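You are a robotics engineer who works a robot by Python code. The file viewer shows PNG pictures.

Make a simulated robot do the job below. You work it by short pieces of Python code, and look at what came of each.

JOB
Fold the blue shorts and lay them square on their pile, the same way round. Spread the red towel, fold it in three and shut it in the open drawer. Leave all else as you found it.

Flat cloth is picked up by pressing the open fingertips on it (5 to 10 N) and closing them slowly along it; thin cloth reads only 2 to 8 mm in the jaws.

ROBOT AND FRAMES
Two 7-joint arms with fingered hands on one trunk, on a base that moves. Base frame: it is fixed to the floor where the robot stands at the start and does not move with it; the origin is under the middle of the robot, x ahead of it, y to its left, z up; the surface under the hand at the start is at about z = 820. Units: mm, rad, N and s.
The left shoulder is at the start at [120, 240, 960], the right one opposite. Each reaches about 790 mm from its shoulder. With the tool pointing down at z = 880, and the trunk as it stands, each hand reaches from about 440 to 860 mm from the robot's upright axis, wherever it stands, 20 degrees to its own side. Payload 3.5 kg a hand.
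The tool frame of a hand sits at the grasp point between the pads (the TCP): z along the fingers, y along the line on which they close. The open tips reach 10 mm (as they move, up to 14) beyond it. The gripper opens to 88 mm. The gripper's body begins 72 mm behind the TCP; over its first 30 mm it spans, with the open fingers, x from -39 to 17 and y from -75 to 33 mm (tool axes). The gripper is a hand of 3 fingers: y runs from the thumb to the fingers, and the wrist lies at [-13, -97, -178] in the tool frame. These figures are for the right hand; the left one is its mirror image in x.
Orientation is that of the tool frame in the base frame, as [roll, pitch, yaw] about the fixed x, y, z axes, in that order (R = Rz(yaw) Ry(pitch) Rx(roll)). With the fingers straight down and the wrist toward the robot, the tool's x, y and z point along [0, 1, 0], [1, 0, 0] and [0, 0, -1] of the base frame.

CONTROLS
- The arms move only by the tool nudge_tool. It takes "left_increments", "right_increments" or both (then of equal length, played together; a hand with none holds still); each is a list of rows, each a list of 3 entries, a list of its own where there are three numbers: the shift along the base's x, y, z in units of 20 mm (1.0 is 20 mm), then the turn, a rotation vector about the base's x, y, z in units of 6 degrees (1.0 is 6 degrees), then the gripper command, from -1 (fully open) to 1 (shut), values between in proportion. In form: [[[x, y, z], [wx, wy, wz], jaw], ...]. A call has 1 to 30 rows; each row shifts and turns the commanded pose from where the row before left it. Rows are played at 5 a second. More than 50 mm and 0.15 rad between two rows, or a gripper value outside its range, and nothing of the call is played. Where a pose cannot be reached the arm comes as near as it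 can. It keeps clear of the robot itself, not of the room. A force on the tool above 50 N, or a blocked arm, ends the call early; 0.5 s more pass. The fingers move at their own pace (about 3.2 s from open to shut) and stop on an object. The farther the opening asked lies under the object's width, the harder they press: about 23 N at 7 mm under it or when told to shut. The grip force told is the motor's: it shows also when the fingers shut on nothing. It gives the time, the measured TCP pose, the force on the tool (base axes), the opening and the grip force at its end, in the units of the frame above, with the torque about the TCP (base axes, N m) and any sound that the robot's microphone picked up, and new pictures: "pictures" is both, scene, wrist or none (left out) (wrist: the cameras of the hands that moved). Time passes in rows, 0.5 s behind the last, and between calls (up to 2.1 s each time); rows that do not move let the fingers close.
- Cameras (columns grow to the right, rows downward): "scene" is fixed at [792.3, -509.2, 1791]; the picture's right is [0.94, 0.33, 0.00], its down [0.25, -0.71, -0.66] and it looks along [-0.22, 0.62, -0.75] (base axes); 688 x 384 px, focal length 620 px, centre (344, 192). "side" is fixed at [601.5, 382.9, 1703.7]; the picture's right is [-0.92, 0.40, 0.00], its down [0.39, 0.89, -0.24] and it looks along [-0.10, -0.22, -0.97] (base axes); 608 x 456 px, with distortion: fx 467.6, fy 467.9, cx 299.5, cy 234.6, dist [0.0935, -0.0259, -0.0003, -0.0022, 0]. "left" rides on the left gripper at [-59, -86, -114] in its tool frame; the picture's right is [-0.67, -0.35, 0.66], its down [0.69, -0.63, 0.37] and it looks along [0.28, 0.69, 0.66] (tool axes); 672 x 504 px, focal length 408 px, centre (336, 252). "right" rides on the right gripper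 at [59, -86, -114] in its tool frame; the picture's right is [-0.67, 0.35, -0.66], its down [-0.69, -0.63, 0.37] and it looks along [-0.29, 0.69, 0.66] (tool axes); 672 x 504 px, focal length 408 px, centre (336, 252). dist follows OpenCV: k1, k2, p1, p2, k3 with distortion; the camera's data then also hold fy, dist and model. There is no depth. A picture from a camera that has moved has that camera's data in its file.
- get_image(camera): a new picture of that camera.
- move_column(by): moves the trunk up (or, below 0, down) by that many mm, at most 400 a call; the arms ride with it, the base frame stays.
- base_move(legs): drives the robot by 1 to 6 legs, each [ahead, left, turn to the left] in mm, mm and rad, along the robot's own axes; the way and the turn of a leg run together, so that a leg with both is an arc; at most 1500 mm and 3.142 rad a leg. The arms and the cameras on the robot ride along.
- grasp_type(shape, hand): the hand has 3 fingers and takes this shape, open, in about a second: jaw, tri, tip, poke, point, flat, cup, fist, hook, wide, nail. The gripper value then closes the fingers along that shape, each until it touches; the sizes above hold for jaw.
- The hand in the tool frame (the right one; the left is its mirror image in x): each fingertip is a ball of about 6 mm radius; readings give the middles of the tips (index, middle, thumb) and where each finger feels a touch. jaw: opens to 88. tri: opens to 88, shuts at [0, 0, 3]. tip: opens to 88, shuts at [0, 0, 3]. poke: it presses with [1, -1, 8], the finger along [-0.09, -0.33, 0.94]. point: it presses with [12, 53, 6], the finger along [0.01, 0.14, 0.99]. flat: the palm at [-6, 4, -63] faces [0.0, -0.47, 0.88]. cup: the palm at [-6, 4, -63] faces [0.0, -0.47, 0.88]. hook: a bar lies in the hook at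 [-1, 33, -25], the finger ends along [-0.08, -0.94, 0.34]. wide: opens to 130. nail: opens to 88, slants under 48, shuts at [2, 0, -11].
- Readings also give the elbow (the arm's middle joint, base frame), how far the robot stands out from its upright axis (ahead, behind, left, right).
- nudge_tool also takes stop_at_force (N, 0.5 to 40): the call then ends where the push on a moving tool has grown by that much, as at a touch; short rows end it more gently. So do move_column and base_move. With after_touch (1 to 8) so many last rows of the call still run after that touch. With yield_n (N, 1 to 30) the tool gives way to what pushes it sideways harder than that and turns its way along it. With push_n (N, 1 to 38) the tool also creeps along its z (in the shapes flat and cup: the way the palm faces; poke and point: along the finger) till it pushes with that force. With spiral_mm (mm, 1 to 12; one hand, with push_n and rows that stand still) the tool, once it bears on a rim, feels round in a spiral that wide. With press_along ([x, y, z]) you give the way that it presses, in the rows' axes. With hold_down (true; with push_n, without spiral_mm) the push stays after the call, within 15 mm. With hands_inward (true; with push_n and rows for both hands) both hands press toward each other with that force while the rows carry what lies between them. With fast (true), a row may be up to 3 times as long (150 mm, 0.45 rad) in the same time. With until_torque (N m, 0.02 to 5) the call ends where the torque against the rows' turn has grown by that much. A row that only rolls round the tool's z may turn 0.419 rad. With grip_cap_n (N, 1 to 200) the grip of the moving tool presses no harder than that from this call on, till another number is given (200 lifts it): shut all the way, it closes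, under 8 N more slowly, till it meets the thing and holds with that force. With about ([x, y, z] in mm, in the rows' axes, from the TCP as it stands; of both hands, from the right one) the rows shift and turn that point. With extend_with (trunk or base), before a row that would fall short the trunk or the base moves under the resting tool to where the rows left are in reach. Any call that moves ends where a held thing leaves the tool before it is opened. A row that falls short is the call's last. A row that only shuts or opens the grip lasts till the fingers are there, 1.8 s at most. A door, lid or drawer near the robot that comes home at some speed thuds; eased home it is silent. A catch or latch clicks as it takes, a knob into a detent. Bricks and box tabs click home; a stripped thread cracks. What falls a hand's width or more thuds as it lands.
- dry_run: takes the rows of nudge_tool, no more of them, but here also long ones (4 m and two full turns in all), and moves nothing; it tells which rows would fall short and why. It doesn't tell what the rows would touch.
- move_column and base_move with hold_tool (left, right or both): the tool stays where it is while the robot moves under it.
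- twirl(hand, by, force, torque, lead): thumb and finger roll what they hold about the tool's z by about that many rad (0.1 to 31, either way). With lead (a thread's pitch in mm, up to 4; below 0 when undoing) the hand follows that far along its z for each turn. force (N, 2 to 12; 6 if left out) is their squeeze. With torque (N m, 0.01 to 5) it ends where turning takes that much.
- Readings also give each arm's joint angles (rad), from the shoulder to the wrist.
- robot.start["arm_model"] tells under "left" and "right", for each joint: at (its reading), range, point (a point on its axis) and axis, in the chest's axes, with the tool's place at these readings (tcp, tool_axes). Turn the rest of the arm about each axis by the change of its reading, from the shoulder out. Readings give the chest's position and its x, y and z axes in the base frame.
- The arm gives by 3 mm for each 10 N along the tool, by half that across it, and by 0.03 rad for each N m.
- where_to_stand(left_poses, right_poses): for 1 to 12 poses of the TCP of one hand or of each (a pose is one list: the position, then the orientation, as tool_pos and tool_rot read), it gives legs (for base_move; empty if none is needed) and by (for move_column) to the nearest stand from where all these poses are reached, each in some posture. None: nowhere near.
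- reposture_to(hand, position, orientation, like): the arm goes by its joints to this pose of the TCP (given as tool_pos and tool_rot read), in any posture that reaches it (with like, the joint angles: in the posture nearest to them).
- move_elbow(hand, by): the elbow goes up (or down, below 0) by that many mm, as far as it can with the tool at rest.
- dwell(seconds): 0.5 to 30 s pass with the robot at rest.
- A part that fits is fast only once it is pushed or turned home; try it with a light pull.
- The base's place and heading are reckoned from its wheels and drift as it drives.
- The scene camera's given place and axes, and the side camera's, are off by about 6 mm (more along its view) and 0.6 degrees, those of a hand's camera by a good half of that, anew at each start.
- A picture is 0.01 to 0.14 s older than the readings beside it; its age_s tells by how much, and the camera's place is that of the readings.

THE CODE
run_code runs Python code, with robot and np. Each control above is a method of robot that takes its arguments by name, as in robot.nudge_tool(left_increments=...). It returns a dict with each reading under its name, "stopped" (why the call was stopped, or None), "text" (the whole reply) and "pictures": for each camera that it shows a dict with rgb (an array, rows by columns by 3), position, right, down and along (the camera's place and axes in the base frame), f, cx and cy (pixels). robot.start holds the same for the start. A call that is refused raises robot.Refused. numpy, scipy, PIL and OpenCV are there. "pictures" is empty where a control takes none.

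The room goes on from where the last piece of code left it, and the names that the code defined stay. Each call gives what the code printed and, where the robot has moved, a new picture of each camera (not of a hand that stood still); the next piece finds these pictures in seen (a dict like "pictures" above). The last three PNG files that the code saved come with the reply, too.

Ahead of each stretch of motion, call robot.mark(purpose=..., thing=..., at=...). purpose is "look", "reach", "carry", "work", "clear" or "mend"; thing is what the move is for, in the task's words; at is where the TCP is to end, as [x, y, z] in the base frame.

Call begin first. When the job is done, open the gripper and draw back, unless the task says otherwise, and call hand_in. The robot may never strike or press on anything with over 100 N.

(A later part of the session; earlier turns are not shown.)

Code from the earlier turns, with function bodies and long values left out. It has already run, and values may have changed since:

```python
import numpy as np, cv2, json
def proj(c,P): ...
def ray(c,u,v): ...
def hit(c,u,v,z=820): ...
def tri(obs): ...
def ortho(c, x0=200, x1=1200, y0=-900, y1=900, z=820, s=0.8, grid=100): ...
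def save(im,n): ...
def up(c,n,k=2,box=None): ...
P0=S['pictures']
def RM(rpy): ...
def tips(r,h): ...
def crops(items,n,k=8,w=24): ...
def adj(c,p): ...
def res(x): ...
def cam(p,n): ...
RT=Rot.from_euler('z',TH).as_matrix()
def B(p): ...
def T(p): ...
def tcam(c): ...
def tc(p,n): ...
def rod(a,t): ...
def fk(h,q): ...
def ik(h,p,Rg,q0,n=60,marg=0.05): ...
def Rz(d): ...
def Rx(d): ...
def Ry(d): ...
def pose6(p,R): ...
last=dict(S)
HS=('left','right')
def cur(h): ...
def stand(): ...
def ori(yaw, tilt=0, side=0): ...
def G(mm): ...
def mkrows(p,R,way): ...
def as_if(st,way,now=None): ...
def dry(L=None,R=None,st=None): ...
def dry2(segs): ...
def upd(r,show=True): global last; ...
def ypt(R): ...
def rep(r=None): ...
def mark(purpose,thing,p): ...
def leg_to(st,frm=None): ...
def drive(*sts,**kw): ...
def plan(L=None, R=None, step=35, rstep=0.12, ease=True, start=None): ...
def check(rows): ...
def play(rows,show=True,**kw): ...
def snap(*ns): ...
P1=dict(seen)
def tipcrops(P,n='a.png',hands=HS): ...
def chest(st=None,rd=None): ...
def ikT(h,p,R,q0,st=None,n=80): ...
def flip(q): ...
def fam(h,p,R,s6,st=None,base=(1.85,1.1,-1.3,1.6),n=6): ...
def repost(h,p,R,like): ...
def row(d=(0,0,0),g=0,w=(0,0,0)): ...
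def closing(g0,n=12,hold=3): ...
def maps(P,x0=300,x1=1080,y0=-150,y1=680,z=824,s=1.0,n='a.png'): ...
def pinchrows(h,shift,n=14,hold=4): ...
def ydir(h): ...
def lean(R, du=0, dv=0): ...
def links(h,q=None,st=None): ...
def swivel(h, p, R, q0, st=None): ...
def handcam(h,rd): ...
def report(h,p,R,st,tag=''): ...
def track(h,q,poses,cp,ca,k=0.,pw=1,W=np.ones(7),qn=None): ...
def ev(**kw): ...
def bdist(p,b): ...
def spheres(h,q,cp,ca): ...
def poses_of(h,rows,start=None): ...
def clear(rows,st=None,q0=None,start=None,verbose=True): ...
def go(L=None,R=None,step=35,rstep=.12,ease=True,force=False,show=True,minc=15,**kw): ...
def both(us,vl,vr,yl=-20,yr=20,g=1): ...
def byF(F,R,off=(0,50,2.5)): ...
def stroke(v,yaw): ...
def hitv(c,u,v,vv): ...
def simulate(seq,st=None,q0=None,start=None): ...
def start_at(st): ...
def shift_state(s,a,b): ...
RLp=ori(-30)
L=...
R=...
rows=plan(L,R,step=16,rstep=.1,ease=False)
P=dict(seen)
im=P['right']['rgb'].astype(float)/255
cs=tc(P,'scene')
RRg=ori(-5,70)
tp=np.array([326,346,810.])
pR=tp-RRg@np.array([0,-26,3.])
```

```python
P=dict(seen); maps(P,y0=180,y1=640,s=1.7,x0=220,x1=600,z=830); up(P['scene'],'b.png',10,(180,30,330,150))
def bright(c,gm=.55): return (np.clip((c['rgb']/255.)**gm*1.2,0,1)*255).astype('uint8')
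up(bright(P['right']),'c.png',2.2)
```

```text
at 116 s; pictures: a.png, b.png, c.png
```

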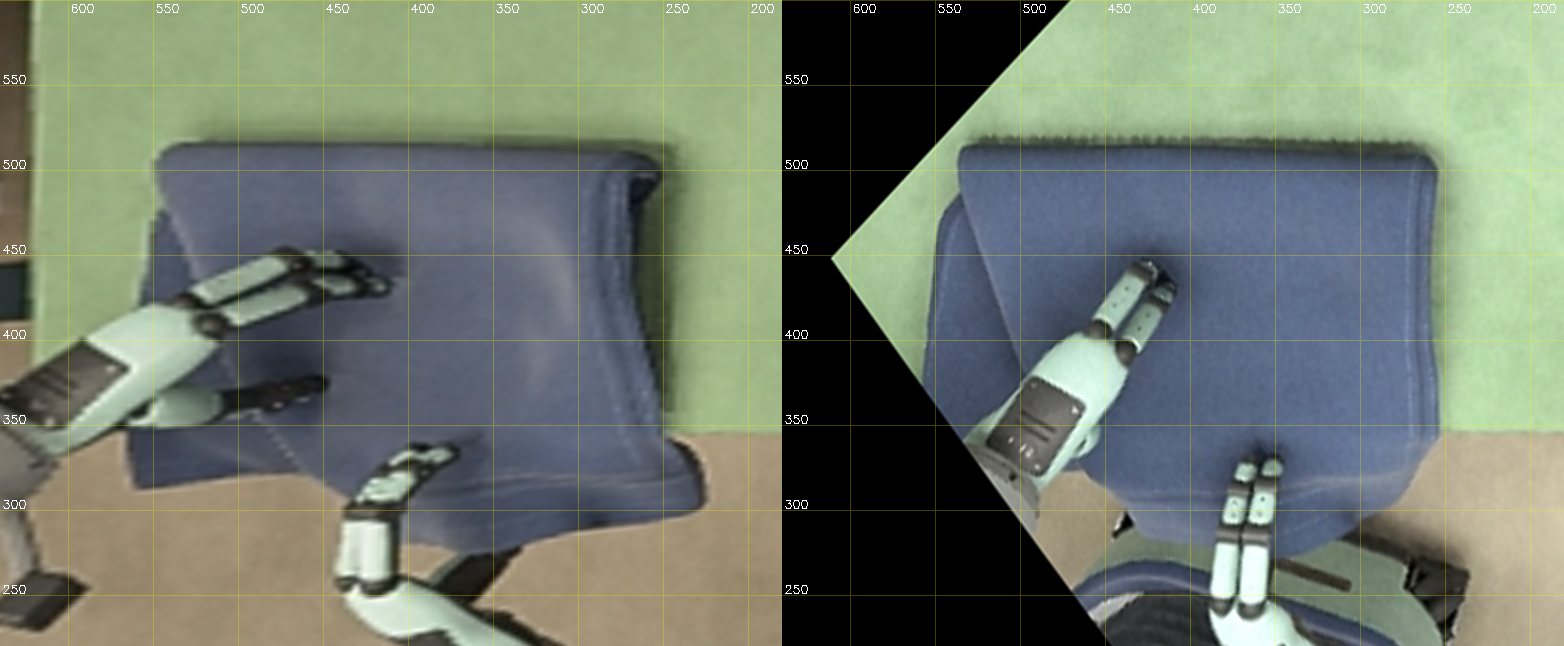

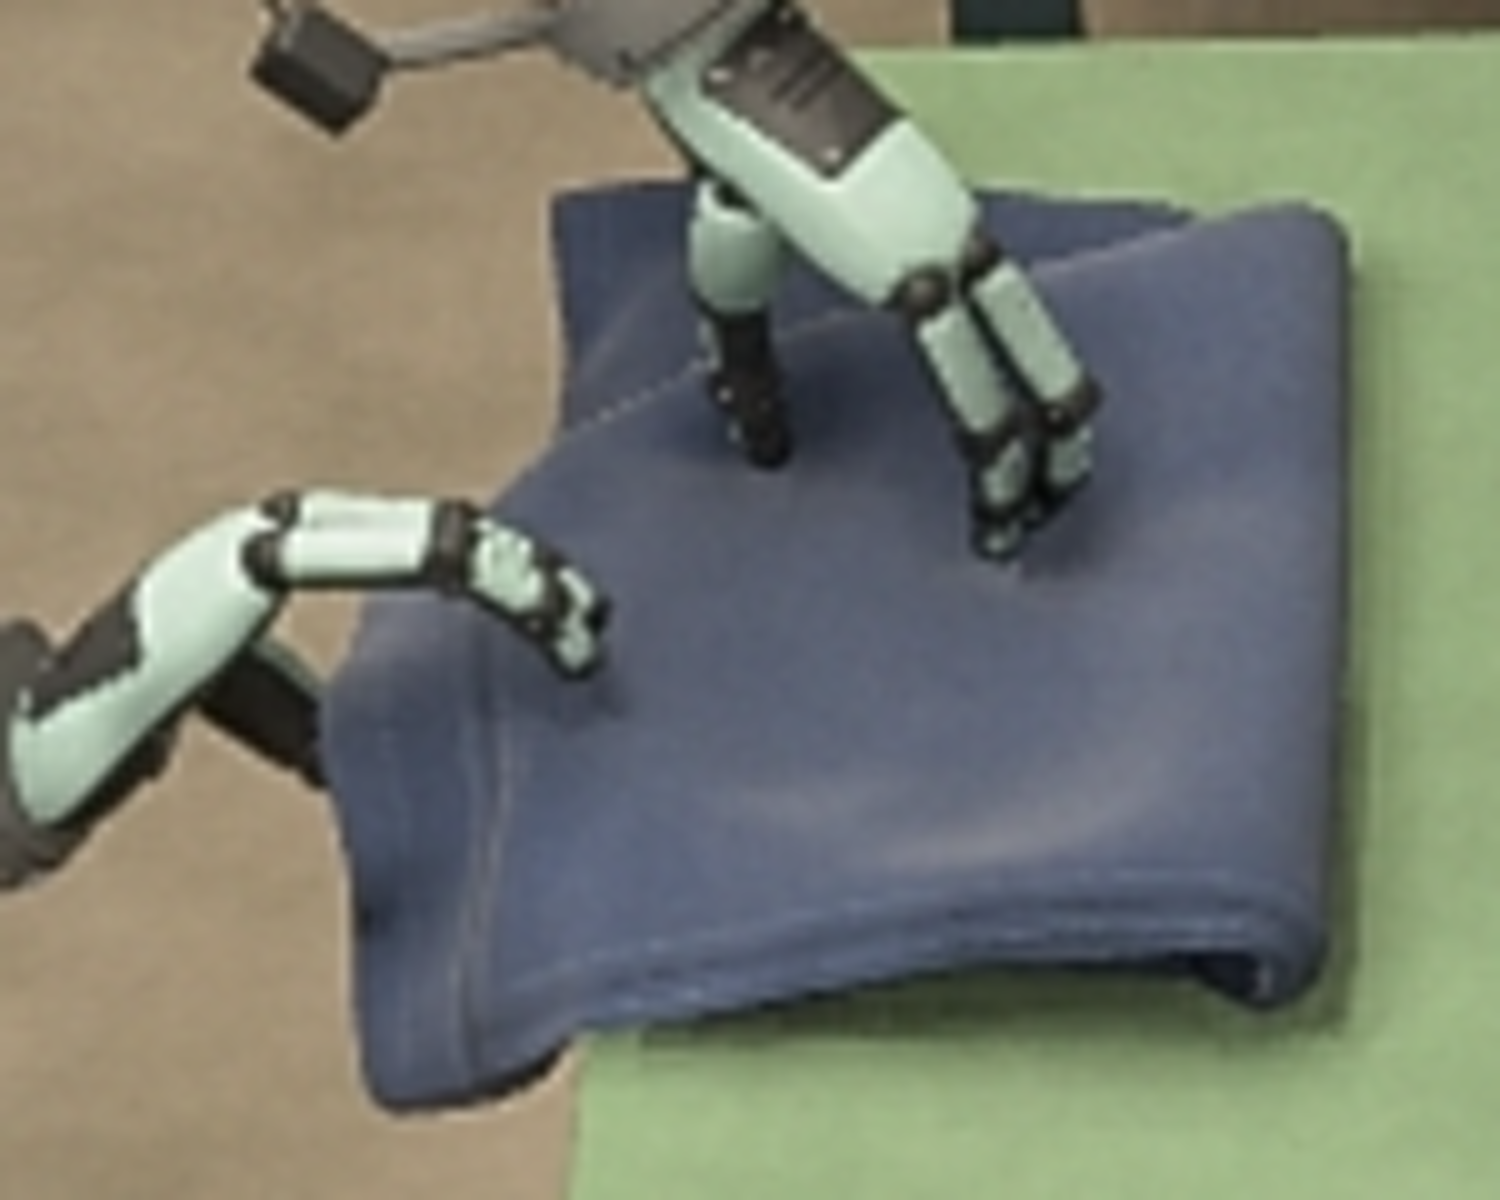

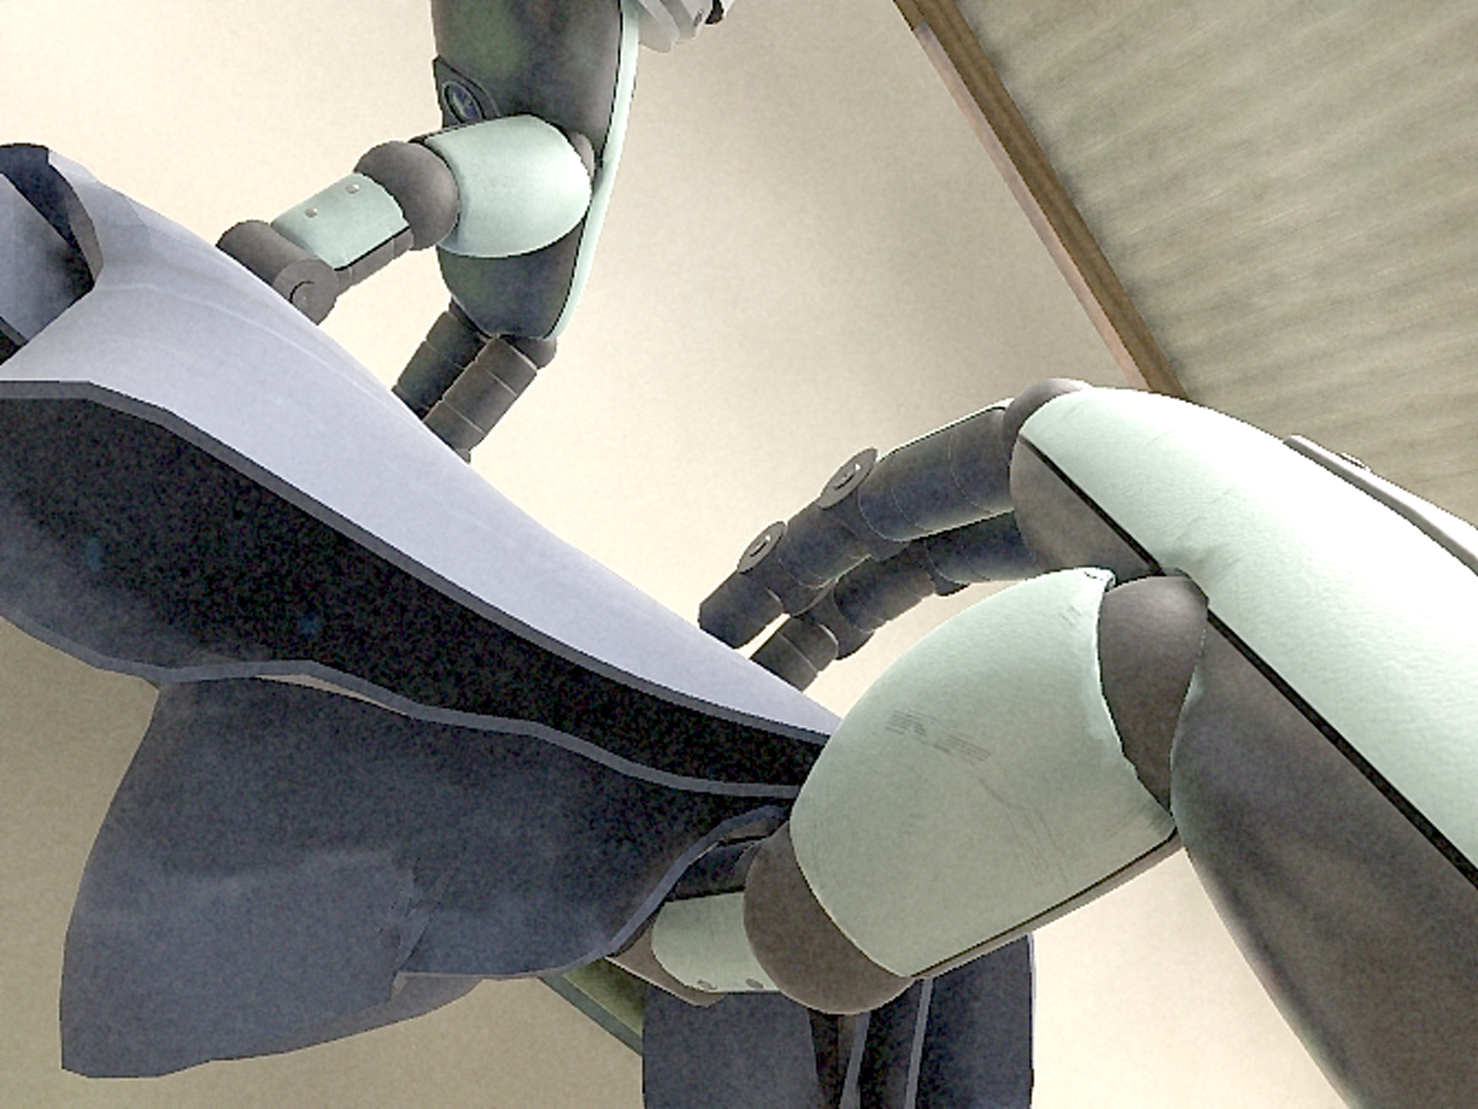

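```python
r=play({'left':[row((-4,0,0),G(55))]*3},push_n=5,show=False)
r=play({'right':[row((0,0,-.8),x) for x in np.linspace(G(40),1,9)[1:]]+[row(g=1)]*2})
print(last['right_fingertips'])
```

```text
t 120.2 stopped: None stand [-268.   571.7  -19.1] chest [-370.1, 435.8, 974.3]
  left [398.3 424.9 836.1] [-29.8   0.2  -0. ] F [ 2.4 -3.4  5.1] gap 41.7 grip 0.5 q [1.96, 0.94, -1.37, 1.6, 1.56, -1.36, 1.41]
  right [332.3 345.  829.4] [-5.  69.7 -0.2] F [-0.3 -0.5  3. ] gap 9.2 grip 22.8 q [1.73, 0.78, -1.74, 1.94, -0.05, -1.85, 2.64]
  > left_mean force: [3.58, -2.35, 4.94]
  > right_mean force: [0.88, -1.33, 2.95]
  > right joints allow a turn about the tool's z of: [1.745, -2.443]
  > stops so far: 1
[[9.1, 9.6, 3.1], [-9.0, 9.6, 3.5], [2.1, -6.1, 1.2]]
at 120 s; pictures: scene, right, left, side
```

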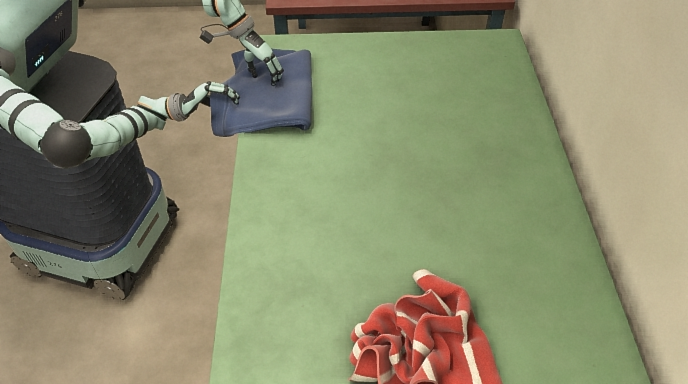

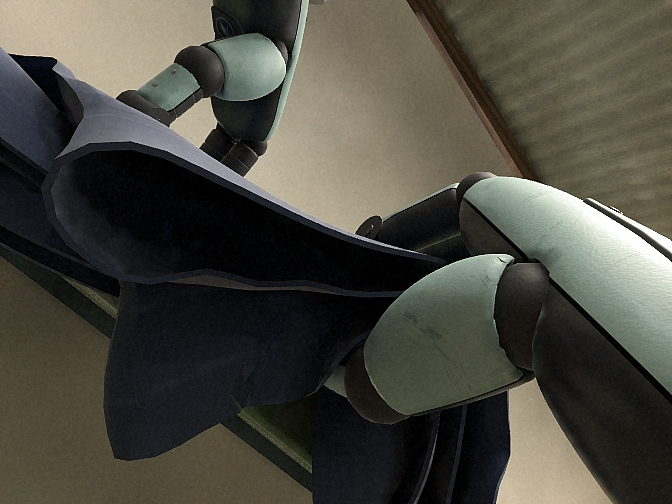

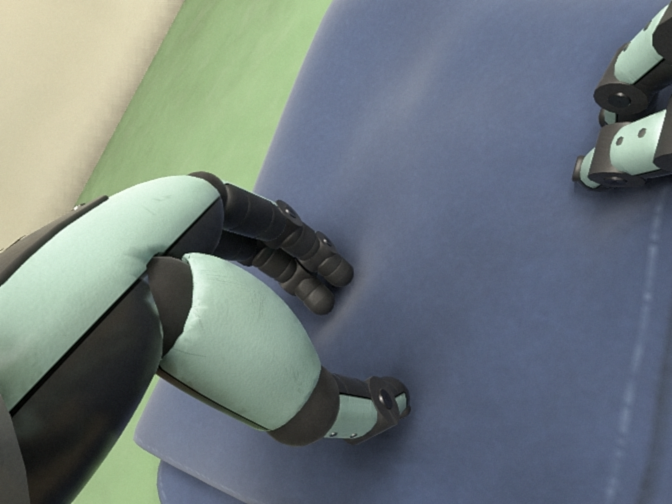

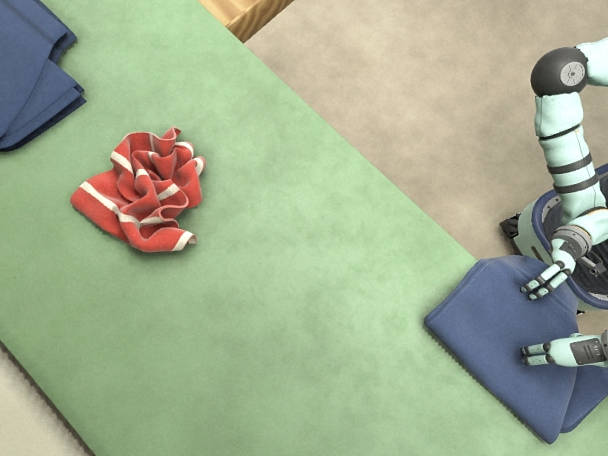

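```python
pl,Rl=cur('left')
def Lgrab(yl,t):
    R=ori(yl,t); th=lambda p,op: np.array(p,float)-R@np.array([0,-(op/2+6),3.])
    return [(pl+[0,0,30],Rl,G(50)),((340,500,885),ori((yl-30)/2,t*.5),G(64)),(th((278,552,830),70),R,G(70)),(th((282,550,788),70),R,G(70)),(th((322,532,786),70),R,G(70)),(th((324,530,800),64),R,G(64))]
for yl,t in [(-30,46),(-40,46),(-45,40),(-35,55)]:
    rows=plan(Lgrab(yl,t),step=22); print(yl,t,check(rows)[1][:200]); clear(rows)
print(Lgrab(-35,50)[-2:])
```

```text
-30 46 left hand would fall short: row 10 (row 10: joint 4 at its end (1 is at the shoulder); short by 14.0 mm and 0.105 rad; another posture of the arm reaches the last pose; with extend_with the robot look
  clr left (70, 'cuff', 'table', 14) elbow end [203. 903. 960.] q [1.49, 1.33, -1.37, 2.37, 0.2, -1.43, 2.2] margin 0.02 err 38
-40 46 every row is in reach
  clr left (58, 'cuff', 'table', 14) elbow end [186. 927. 956.] q [1.37, 1.41, -1.24, 2.33, 0.03, -1.06, 2.06] margin 0.02 err 24
-45 40 every row is in reach
  clr left (52, 'cuff', 'table', 14) elbow end [183. 931. 964.] q [1.38, 1.43, -1.18, 2.29, 0.18, -0.86, 1.86] margin 0.02 err 0
-35 55 left hand would fall short: row 10 (row 10: joint 4 at its end (1 is at the shoulder); short by 13.0 mm and 0.087 rad; another posture of the arm reaches the last pose; with extend_with the robot look
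  clr left (66, 'cuff', 'table', 15) elbow end [191. 919. 940.] q [1.34, 1.35, -1.32, 2.35, -0.15, -1.32, 2.26] margin 0.02 err 43
[(array([341.70565155, 518.20195424, 819.336185  ]), array([[ 0.57357644,  0.52654078,  0.62750687],
       [ 0.81915204, -0.36868783, -0.43938504],
       [ 0.        ,  0.76604444, -0.64278761]]), -0.5909090909090908), (array([342.1260292 , 517.30801772, 831.03805167]), array([[ 0.57357644,  0.52654078,  0.62750687],
       [ 0.81915204, -0.36868783, -0.43938504],
       [ 0.        ,  0.76604444, -0.64278761]]), -0.4545454545454546)]
at 120 s; pictures: scene, side
```

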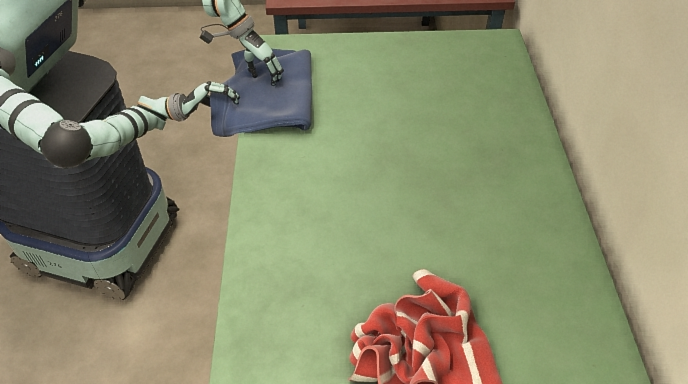

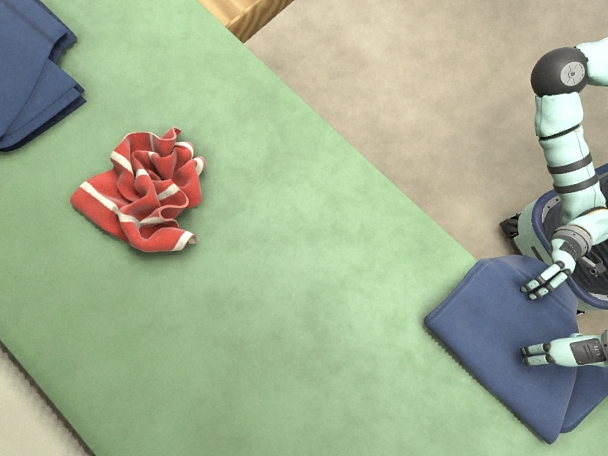

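```python
mark('reach','blue shorts',(332,525,828))
pl,Rl=cur('left')
r=go(L=[(pl+[0,0,28],Rl,G(45)),((385,510,885),ori(-33,25),G(62))],step=30,show=False)
a=stand(); r=drive((a[0]-72,a[1],a[2]),hold_tool='right')
RLg=ori(-35,60); th=lambda p,op,R: np.array(p,float)-R@np.array([0,-(op/2+6),3.])
r=go(L=[(th((272,560,825),64,ori(-35,50)),ori(-35,50),G(64)),(th((280,555,790),64,RLg),RLg,G(64))],step=22)
```

```text
t 125.3 stopped: None stand [-339.4  566.9  -19.4] chest [-436.1, 410.4, 974.5]
  left [314.1 509.2 881.2] [-33.1  24.9  -0.2] F [ 1.5 -3.4 -1.8] gap 60.6 grip 0.0 q [1.76, 1.37, -1.24, 2.13, 1.0, -1.14, 1.6]
  right [333.4 345.3 829.1] [-4.4 69.9 -0.7] F [ 2.  -1.3  2.7] gap 8.6 grip 23.3 q [1.79, 0.66, -1.76, 1.63, -0.09, -1.63, 2.67]
  > stops so far: 1
t 127.7 stopped: None stand [-339.3  566.8  -19.4] chest [-435.8, 410.5, 974.2]
  left [293.5 545.8 824.6] [-35.2  59.9   0.2] F [-0.2  0.3 -0.9] gap 62.4 grip 0.1 q [1.12, 1.39, -1.15, 2.27, -0.4, -1.18, 2.31]
  right [333.3 345.5 829.4] [-4.4 69.9 -0.7] F [ 1.  -2.1  1.7] gap 8.6 grip 23.1 q [1.8, 0.66, -1.76, 1.63, -0.09, -1.63, 2.67]
  > left joints allow a turn about the tool's z of: [1.047, -2.269]
  > stops so far: 1
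at 128 s; pictures: scene, left, side
```

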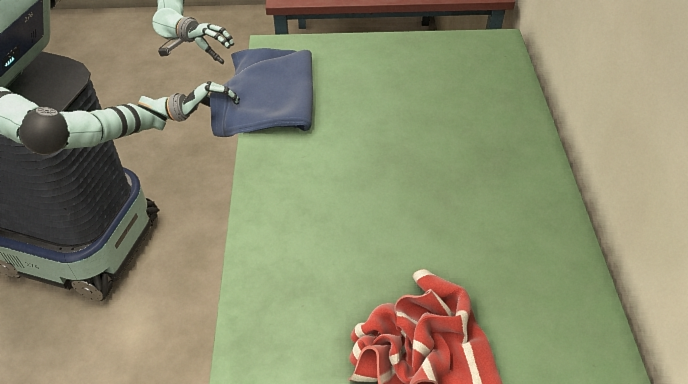

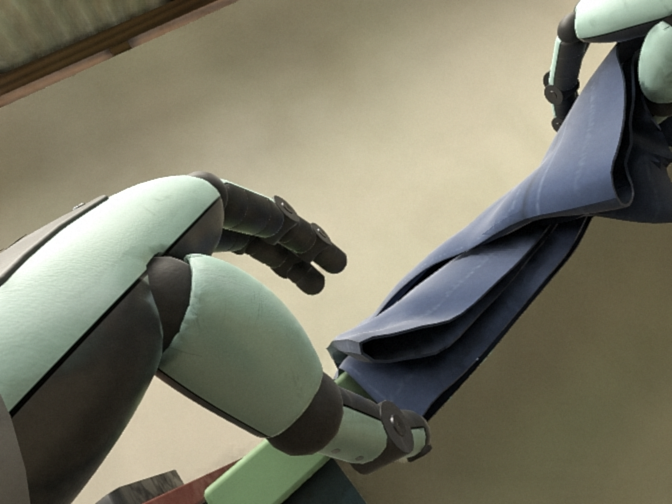

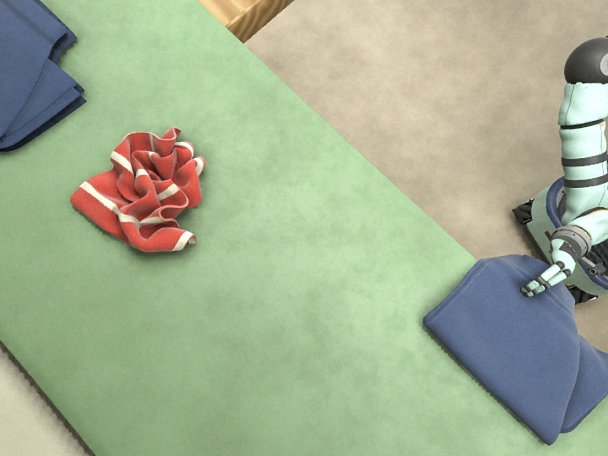

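```python
P=dict(seen); cl=tc(P,'left')
def hitu(c,u,v,uu): o,d=ray(c,u,v); return o+d*(uu-o[0])/d[0]
for uv in [(430,420),(480,362),(540,290),(360,343),(338,343),(440,352)]: print(uv,[hitu(cl,*uv,uu).round().tolist() for uu in (305,315,325)])
print('table front',[hitu(cl,*uv,341).round() for uv in [(205,492),(340,375),(290,495)]])
up(bright(P['left']),'c.png',3.5,(250,200,672,504))
```

```text
(430, 420) [[305.0, 542.0, 781.0], [315.0, 540.0, 779.0], [325.0, 538.0, 777.0]]
(480, 362) [[305.0, 512.0, 783.0], [315.0, 508.0, 782.0], [325.0, 503.0, 780.0]]
(540, 290) [[305.0, 469.0, 787.0], [315.0, 462.0, 786.0], [325.0, 455.0, 785.0]]
(360, 343) [[305.0, 544.0, 818.0], [315.0, 542.0, 819.0], [325.0, 540.0, 820.0]]
(338, 343) [[305.0, 551.0, 824.0], [315.0, 549.0, 825.0], [325.0, 547.0, 826.0]]
(440, 352) [[305.0, 522.0, 796.0], [315.0, 518.0, 795.0], [325.0, 514.0, 794.0]]
table front [array([341., 626., 815.]), array([341., 553., 815.]), array([341., 600., 791.])]
at 128 s; pictures: c.png
```

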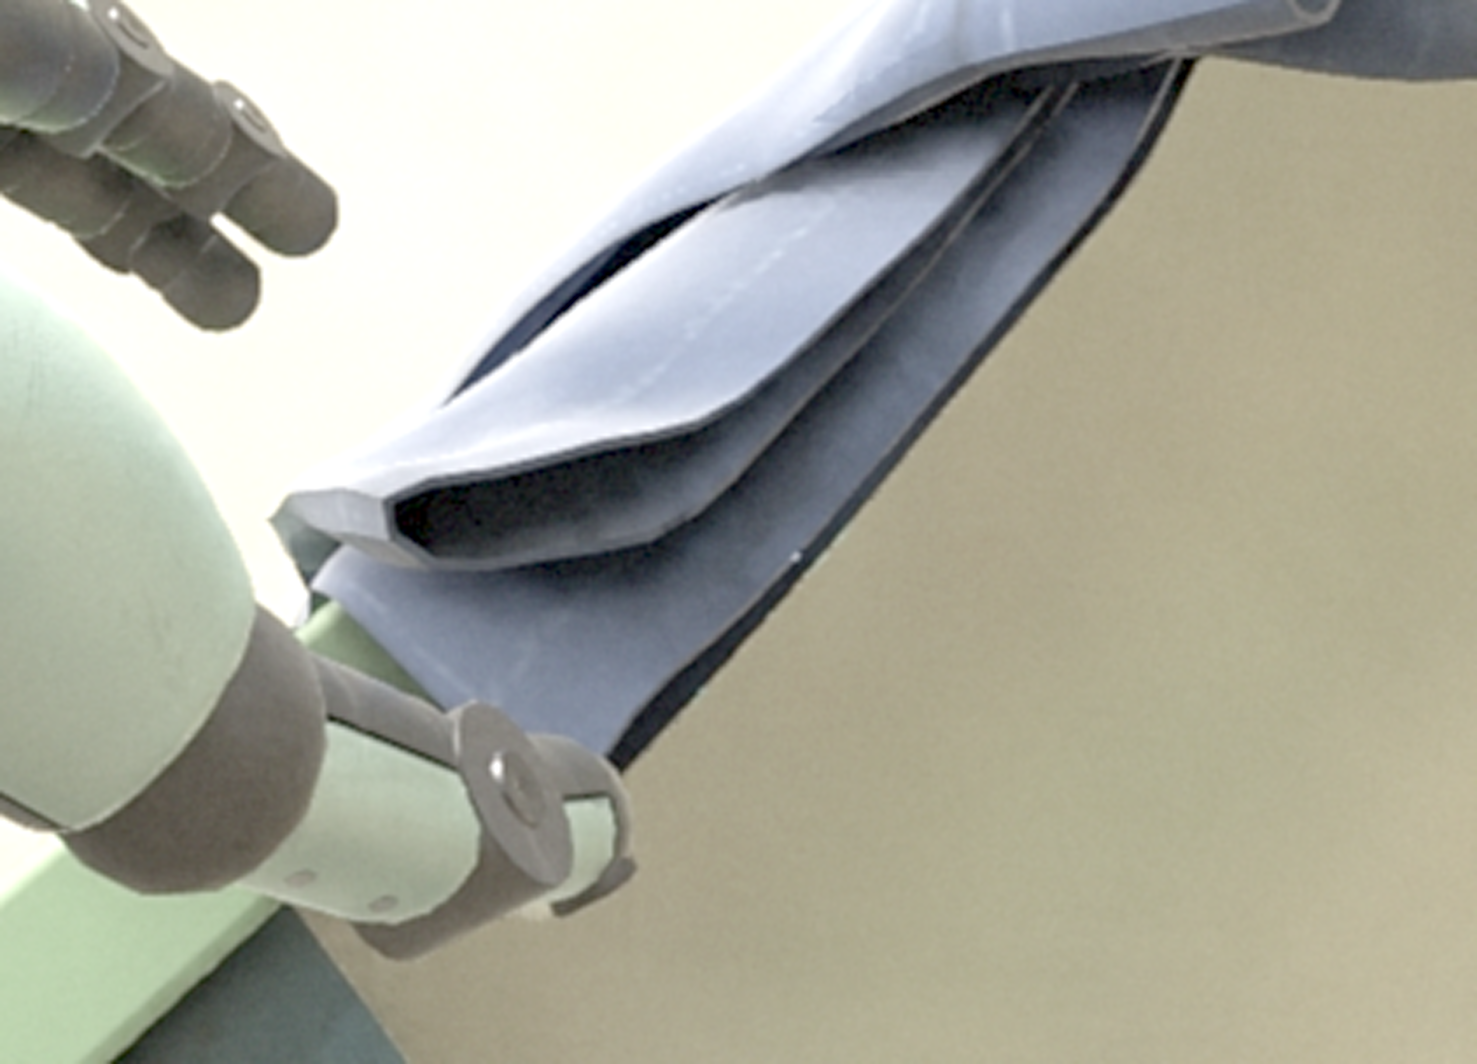

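```python
RLg=ori(-33,82); RL2=ori(-33,72)
Lw=[(th((298,548,760),74,RLg),RLg,G(74)),(th((333,530,760),74,RLg),RLg,G(74))]
Lw2=[(th((326,531,773),74,RLg),RLg,G(74)),(th((318,532,787),72,RLg),RLg,G(72)),(th((317,532,799),66,RLg),RLg,G(66)),(th((325,530,811),50,RL2),RL2,G(50))]
rows=plan(Lw+Lw2,step=10); print(check(rows)); c,_=clear(rows)
r=go(L=Lw,step=14,rstep=.08,ease=False)
```

```text
(True, 'every row is in reach')
  clr left (67, 'cuff', 'table', 7) elbow end [108. 916. 877.] q [1.08, 1.21, -1.06, 2.06, -0.65, -1.19, 2.4] margin 0.27 err 0
t 130.0 stopped: None stand [-339.3  566.8  -19.4] chest [-435.7, 410.5, 974.1]
  left [335.7 528.  803.3] [-30.6  82.1  -2.5] F [-2.6 -3.3 -0.5] gap 72.3 grip 0.1 q [1.02, 1.08, -1.14, 1.85, -0.96, -1.35, 2.69]
  right [333.3 345.6 829.4] [-4.4 69.9 -0.7] F [ 1.6 -1.8  1.6] gap 8.6 grip 22.9 q [1.8, 0.66, -1.76, 1.63, -0.09, -1.63, 2.67]
  > left joints allow a turn about the tool's z of: [1.92, -2.618]
  > stops so far: 1
at 130 s; pictures: scene, left, side
```

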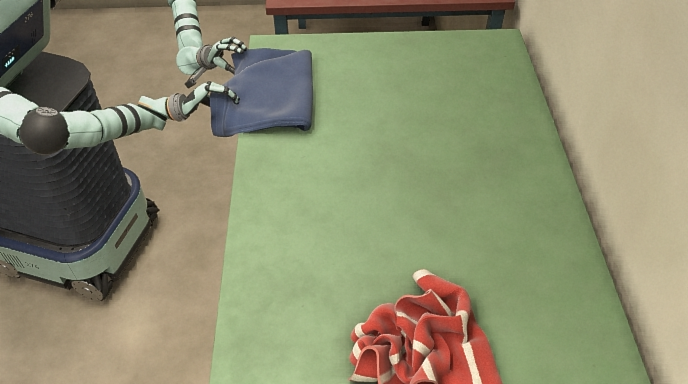

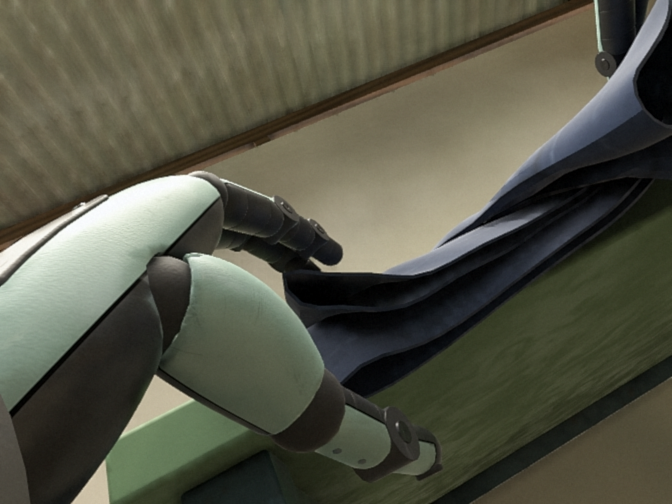

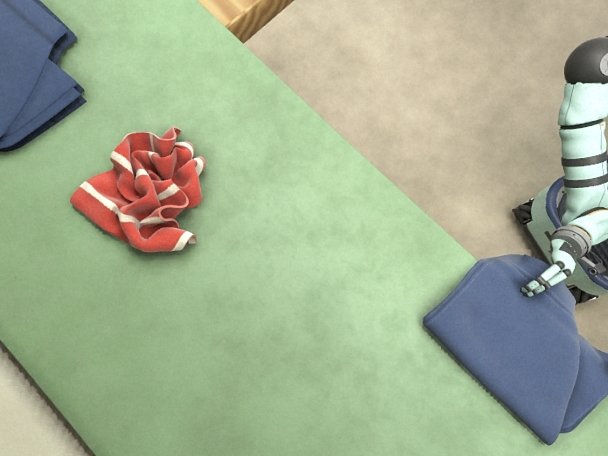

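```python
Lw2=[(th((326,531,773),72,RLg),RLg,G(72)),(th((318,532,787),64,RLg),RLg,G(64)),(th((317,532,799),54,RLg),RLg,G(54)),(th((323,530,808),38,RL2),RL2,G(38)),((329,527,826),RL2,G(18))]
r=go(L=Lw2,step=3.2,rstep=.04,ease=False,show=False)
r=play({'left':[row(g=G(9)),row(g=1),row(g=1),row(g=1)]}); print(last['left_fingertips'])
```

```text
t 135.9 stopped: None stand [-339.3  566.8  -19.4] chest [-436.0, 410.5, 974.8]
  left [328.8 527.5 825.3] [-33.6  71.9   0.7] F [-1.3 -4.7 -2.4] gap 4.0 grip 22.8 q [1.08, 1.2, -1.12, 2.04, -0.68, -1.23, 2.45]
  right [333.4 345.6 829.2] [-4.4 69.9 -0.7] F [ 0.5 -2.3  2.3] gap 8.6 grip 22.7 q [1.79, 0.66, -1.76, 1.63, -0.09, -1.63, 2.67]
  > left_mean force: [0.49, -4.65, -2.41]
  > right_mean force: [1.31, -1.94, 2.3]
  > left joints allow a turn about the tool's z of: [2.269, -2.443]
  > stops so far: 1
[[-4.2, 5.9, 3.3], [9.3, 6.8, 1.7], [-1.0, -4.6, 0.7]]
at 136 s; pictures: scene, left, side
```

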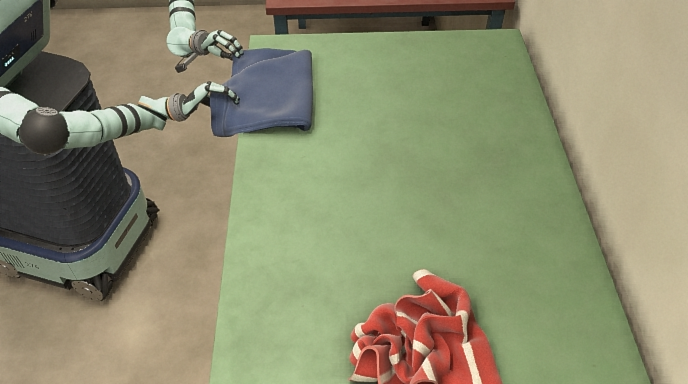

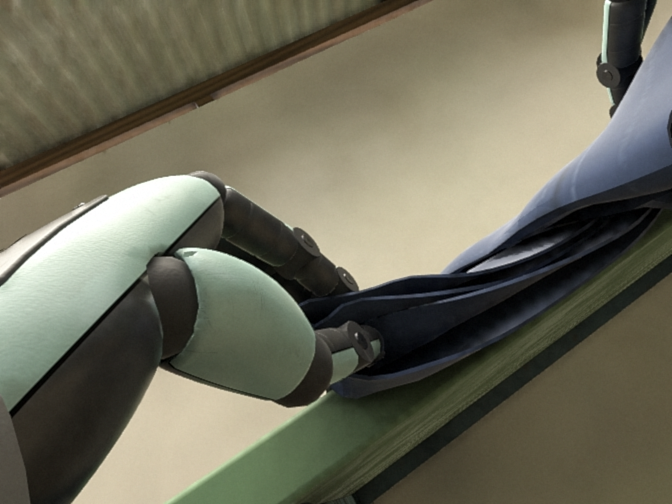

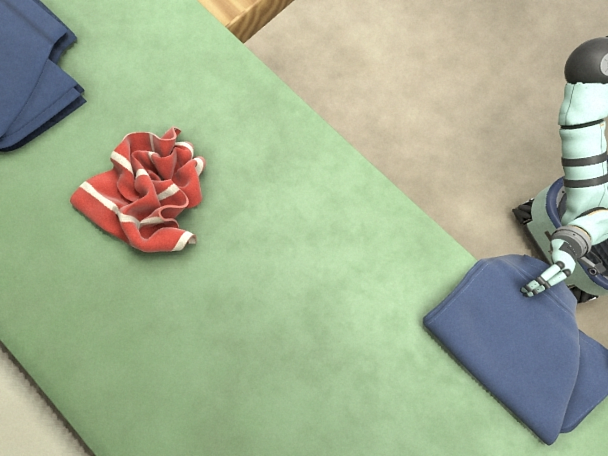

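```python
mark('carry','blue shorts',(672,-730,878))
yl,yr=-33,-5
L=[((335,527,870),ori(yl,68),1),((370,526,945),ori(yl,60),1),((420,524,1000),ori(yl,52),1),((435,520,1060),ori(yl,48),1)]
R=[((339,346,873),ori(yr,66),1),((374,346,948),ori(yr,59),1),((424,345,1003),ori(yr,52),1),((439,341,1063),ori(yr,48),1)]
rows=plan(L,R,step=22); print(check(rows)); clear(rows)
r=go(L,R,step=22)
```

```text
(True, 'every row is in reach')
  clr left (77, 'cuff', 'table', 1) elbow end [ 131.  881. 1060.] q [2.01, 1.38, -1.3, 1.69, 0.83, -0.69, 1.37] margin 0.37 err 0
  clr right (105, 'cuff', 'table', 0) elbow end [ -14.  214. 1106.] q [2.36, 0.6, -1.71, 1.07, 0.83, -0.75, 1.71] margin 0.35 err 0
t 140.0 stopped: None stand [-339.3  566.8  -19.4] chest [-435.2, 410.6, 974.5]
  left [ 435.6  520.2 1060.3] [-33.   48.2   0.1] F [-1.4 -2.4 -1.7] gap 3.6 grip 23.4 q [2.03, 1.39, -1.32, 1.7, 0.82, -0.69, 1.39]
  right [ 439.8  340.1 1062. ] [-4.9 48.   0.1] F [ 1.5 -1.  -2.9] gap 8.2 grip 23.0 q [2.4, 0.6, -1.8, 1.09, 0.83, -0.73, 1.77]
  > left joints allow a turn about the tool's z of: [0.349, -1.396]
  > right joints allow a turn about the tool's z of: [0.873, -1.047]
  > stops so far: 1
at 140 s; pictures: scene, right, left, side
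```

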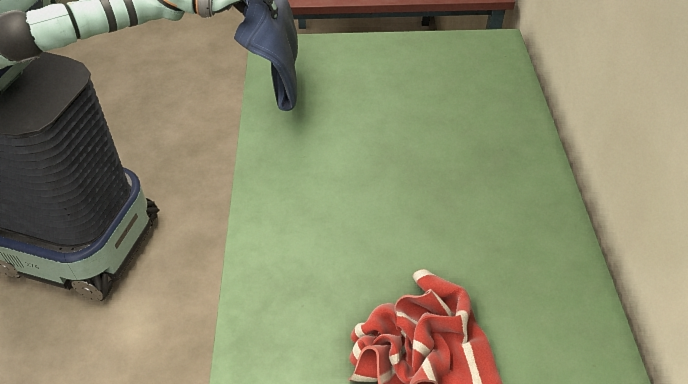

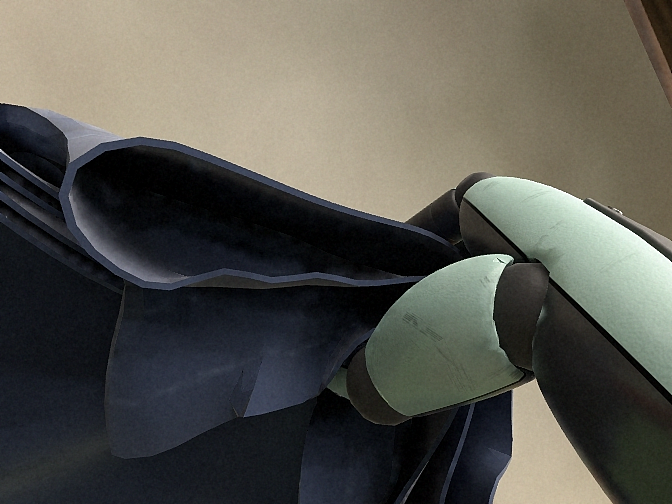

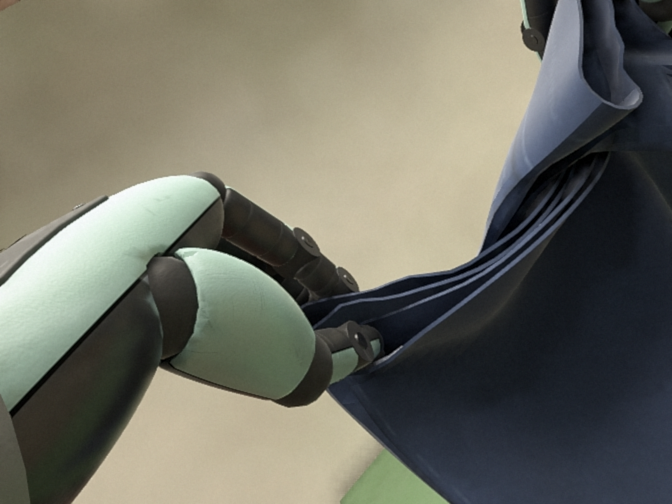

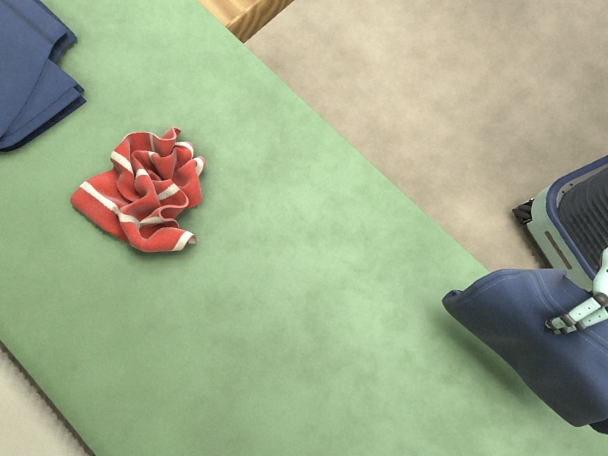

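```python
P=dict(seen); p,e=tri([(tc(P,'side'),446,300),(tc(P,'scene'),287,108)]); print('bottom corner',p.round(),e)
print('towel top',tri([(tc(P0,'side'),179,128),(tc(P1,'right'),393,277)]),tri([(tc(P0,'side'),143,172),(tc(P0,'scene'),419,346)]))
stP=(62,-205,-22)
(pL,RL,_),(pR,RR,_)=as_if(stP,[((790,-548,1110),ori(yl+2,50),1),((795,-728,1112),ori(yr+2,50),1)])
print(pL.round(),pR.round())
rows=plan([(pL,RL,1)],[(pR,RR,1)],step=30); print(check(rows)); clear(rows)
```

```text
bottom corner [461. 255. 894.] [np.float64(1.4634583447221075), np.float64(1.4634583447221556)]
towel top (array([ 566.41204222, -343.8534575 ,  830.43560301]), [np.float64(3.483726672402463), np.float64(3.4837266724025233)]) (array([ 683.67391323, -300.2891345 ,  866.195019  ]), [np.float64(2.5197566903443747), np.float64(2.5197566903443294)])
[ 404.  258. 1110.] [ 417.   78. 1112.]
(True, 'every row is in reach')
  clr left (228, 'cuff', 'bench', 0) elbow end [ 140.  625. 1079.] q [2.25, 0.52, -1.29, 0.98, 0.78, -1.01, 1.5] margin 0.71 err 0
  clr right (233, 'cam', 'table', 0) elbow end [ -52.  162. 1132.] q [2.49, 0.79, -2.55, 0.68, 0.92, 0.33, 1.6] margin 0.02 err 26
at 141 s; pictures: scene, side
```

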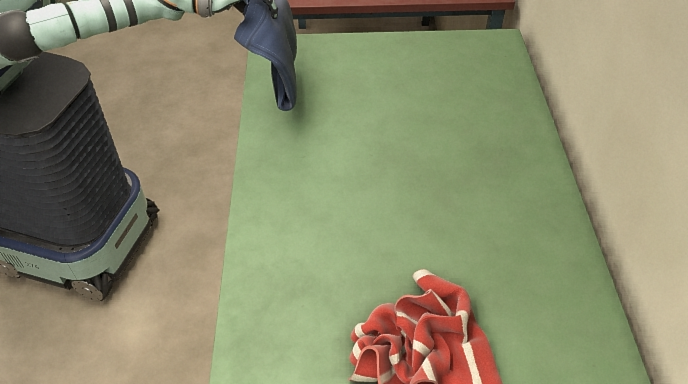

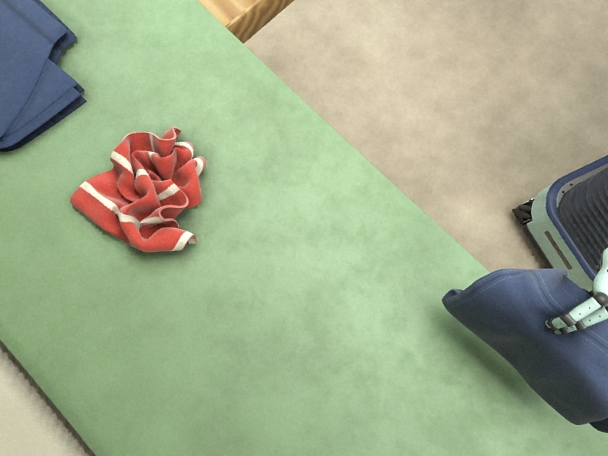

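```python
for t,yr_ in [(46,-3),(40,-3),(34,-3),(40,-10)]:
    print('==',t,yr_)
    s={h:as_if(tuple(stand()),[(*cur(h),0)],now=stP)[0][:2] for h in HS}
    seq=[('out',[((775,-548,1090),ori(-31,t),0)],[((780,-728,1092),ori(yr_,t),0)]),
     ('land',[((806,-548,1040),ori(-31,t),0)],[((815,-728,1042),ori(yr_,t),0)]),
     ('lay',[((775,-548,1000),ori(-31,t),0),((705,-548,935),ori(-31,t),0),((666,-548,876),ori(-31,t),0)],[((783,-728,1002),ori(yr_,t),0),((713,-728,938),ori(yr_,t),0),((674,-728,880),ori(yr_,t),0)]),
     ('away',[((610,-510,885),ori(-31,t),0)],[((570,-725,880),ori(yr_,t),0)])]
    simulate(seq,stP,None,s)
```

```text
== 46 -3
out
  clr left (127, 'sh', 'table', 0) elbow end [ 545. -165. 1079.] q [2.25, 0.53, -1.3, 1.05, 0.87, -1.09, 1.52] margin 0.72 err 0
  clr right (181, 'sh', 'drawer', 0) elbow end [ 315. -629. 1146.] q [2.55, 0.84, -2.55, 0.82, 0.88, 0.3, 1.61] margin 0.02 err 41
land
  clr left (126, 'sh', 'table', 3) elbow end [ 553. -168. 1050.] q [2.16, 0.51, -1.33, 0.99, 0.74, -0.98, 1.54] margin 0.73 err 0
  clr right (173, 'cam', 'pile', 3) elbow end [ 353. -623. 1091.] q [2.34, 0.73, -2.51, 0.58, 0.84, 0.33, 1.65] margin 0.02 err 6
lay
  clr left (38, 'cuff', 'pile', 8) elbow end [ 566. -157.  950.] q [1.84, 0.47, -1.34, 1.59, 0.51, -1.6, 2.08] margin 0.82 err 0
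  clr right (38, 'cuff', 'pile', 8) elbow end [ 193. -766.  944.] q [1.35, 1.31, -0.93, 1.61, 0.35, -0.34, 1.34] margin 0.18 err 0
away
  clr left (43, 'cuff', 'pile', 0) elbow end [ 570. -138.  929.] q [1.76, 0.51, -1.25, 1.88, 0.6, -1.91, 2.14] margin 0.64 err 0
  clr right (46, 'cuff', 'pile', 0) elbow end [  93. -778.  961.] q [0.88, 1.57, -0.56, 1.98, 0.18, -0.38, 1.59] margin 0.53 err 0
== 40 -3
out
  clr left (127, 'sh', 'table', 0) elbow end [ 535. -175. 1091.] q [2.3, 0.5, -1.33, 0.94, 1.06, -1.09, 1.39] margin 0.67 err 0
  clr right (169, 'sh', 'drawer', 9) elbow end [ 323. -665. 1088.] q [2.23, 0.93, -1.54, 0.68, 2.18, -0.56, -0.04] margin 0.50 err 0
land
  clr left (131, 'sh', 'table', 3) elbow end [ 544. -178. 1062.] q [2.21, 0.48, -1.35, 0.89, 0.96, -0.97, 1.38] margin 0.68 err 0
  clr right (155, 'sh', 'drawer', 3) elbow end [ 369. -622. 1050.] q [2.11, 0.71, -1.34, 0.32, 2.27, -0.6, -0.34] margin 0.29 err 0
lay
  clr left (45, 'cuff', 'pile', 8) elbow end [ 566. -160.  978.] q [1.94, 0.49, -1.39, 1.57, 0.69, -1.56, 2.08] margin 0.77 err 0
  clr right (47, 'cuff', 'pile', 8) elbow end [ 249. -707. 1117.] q [2.45, 1.18, -2.55, 1.58, 2.22, 0.51, -0.22] margin 0.02 err 15
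away
  clr left (50, 'cuff', 'pile', 0) elbow end [ 573. -140.  968.] q [1.88, 0.55, -1.32, 1.86, 0.8, -1.88, 2.2] margin 0.65 err 0
  clr right (53, 'cuff', 'pile', 0) elbow end [ 135. -750. 1101.] q [2.58, 1.59, -2.55, 1.97, 2.38, 0.48, -0.68] margin 0.02 err 17
== 34 -3
out
  clr left (128, 'sh', 'table', 0) elbow end [ 523. -190. 1099.] q [2.34, 0.45, -1.34, 0.79, 1.26, -1.11, 1.23] margin 0.62 err 0
  clr right (169, 'sh', 'drawer', 9) elbow end [ 348. -632. 1088.] q [2.24, 0.8, -1.44, 0.41, 2.25, -0.81, -0.11] margin 0.37 err 0
land
  clr left (134, 'sh', 'table', 3) elbow end [ 533. -194. 1071.] q [2.25, 0.43, -1.36, 0.74, 1.17, -0.98, 1.21] margin 0.64 err 0
  clr right (160, 'sh', 'drawer', 3) elbow end [ 390. -566. 1064.] q [2.19, 0.52, -1.23, 0.05, 2.36, -0.86, -0.49] margin 0.02 err 164
lay
  clr left (54, 'cuff', 'pile', 8) elbow end [ 563. -163. 1006.] q [2.03, 0.5, -1.46, 1.53, 0.85, -1.49, 2.05] margin 0.73 err 0
  clr right (55, 'cuff', 'pile', 8) elbow end [ 212. -756. 1025.] q [1.86, 1.37, -1.54, 1.56, 0.81, -0.31, 1.18] margin 0.24 err 5
away
  clr left (58, 'cuff', 'pile', 0) elbow end [ 571. -142. 1008.] q [2.01, 0.58, -1.4, 1.83, 0.97, -1.79, 2.22] margin 0.68 err 0
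  clr right (60, 'cuff', 'pile', 0) elbow end [ 112. -771. 1033.] q [1.67, 1.7, -1.38, 1.96, 0.62, -0.36, 1.37] margin 0.55 err 0
== 40 -10
out
  clr left (127, 'sh', 'table', 0) elbow end [ 535. -175. 1091.] q [2.3, 0.5, -1.33, 0.94, 1.06, -1.09, 1.39] margin 0.67 err 0
  clr right (177, 'sh', 'drawer', 9) elbow end [ 315. -662. 1106.] q [2.32, 0.95, -1.76, 0.8, 1.89, -0.47, 0.38] margin 0.53 err 0
land
  clr left (131, 'sh', 'table', 3) elbow end [ 544. -178. 1062.] q [2.21, 0.48, -1.35, 0.89, 0.96, -0.97, 1.38] margin 0.68 err 0
  clr right (163, 'sh', 'drawer', 3) elbow end [ 353. -639. 1065.] q [2.18, 0.79, -1.63, 0.56, 1.95, -0.43, 0.18] margin 0.53 err 0
lay
  clr left (45, 'cuff', 'pile', 8) elbow end [ 566. -160.  978.] q [1.94, 0.49, -1.39, 1.57, 0.69, -1.56, 2.08] margin 0.77 err 0
  clr right (41, 'cam', 'pile', 8) elbow end [ 209. -760. 1009.] q [1.76, 1.37, -1.45, 1.66, 0.35, -0.52, 1.71] margin 0.60 err 0
away
  clr left (50, 'cuff', 'pile', 0) elbow end [ 573. -140.  968.] q [1.88, 0.55, -1.32, 1.86, 0.8, -1.88, 2.2] margin 0.65 err 0
  clr right (49, 'cam', 'pile', 0) elbow end [ 113. -773. 1027.] q [1.61, 1.69, -1.36, 2.05, 0.24, -0.59, 1.87] margin 0.46 err 0
at 141 s; pictures: none, as the robot has not moved
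```

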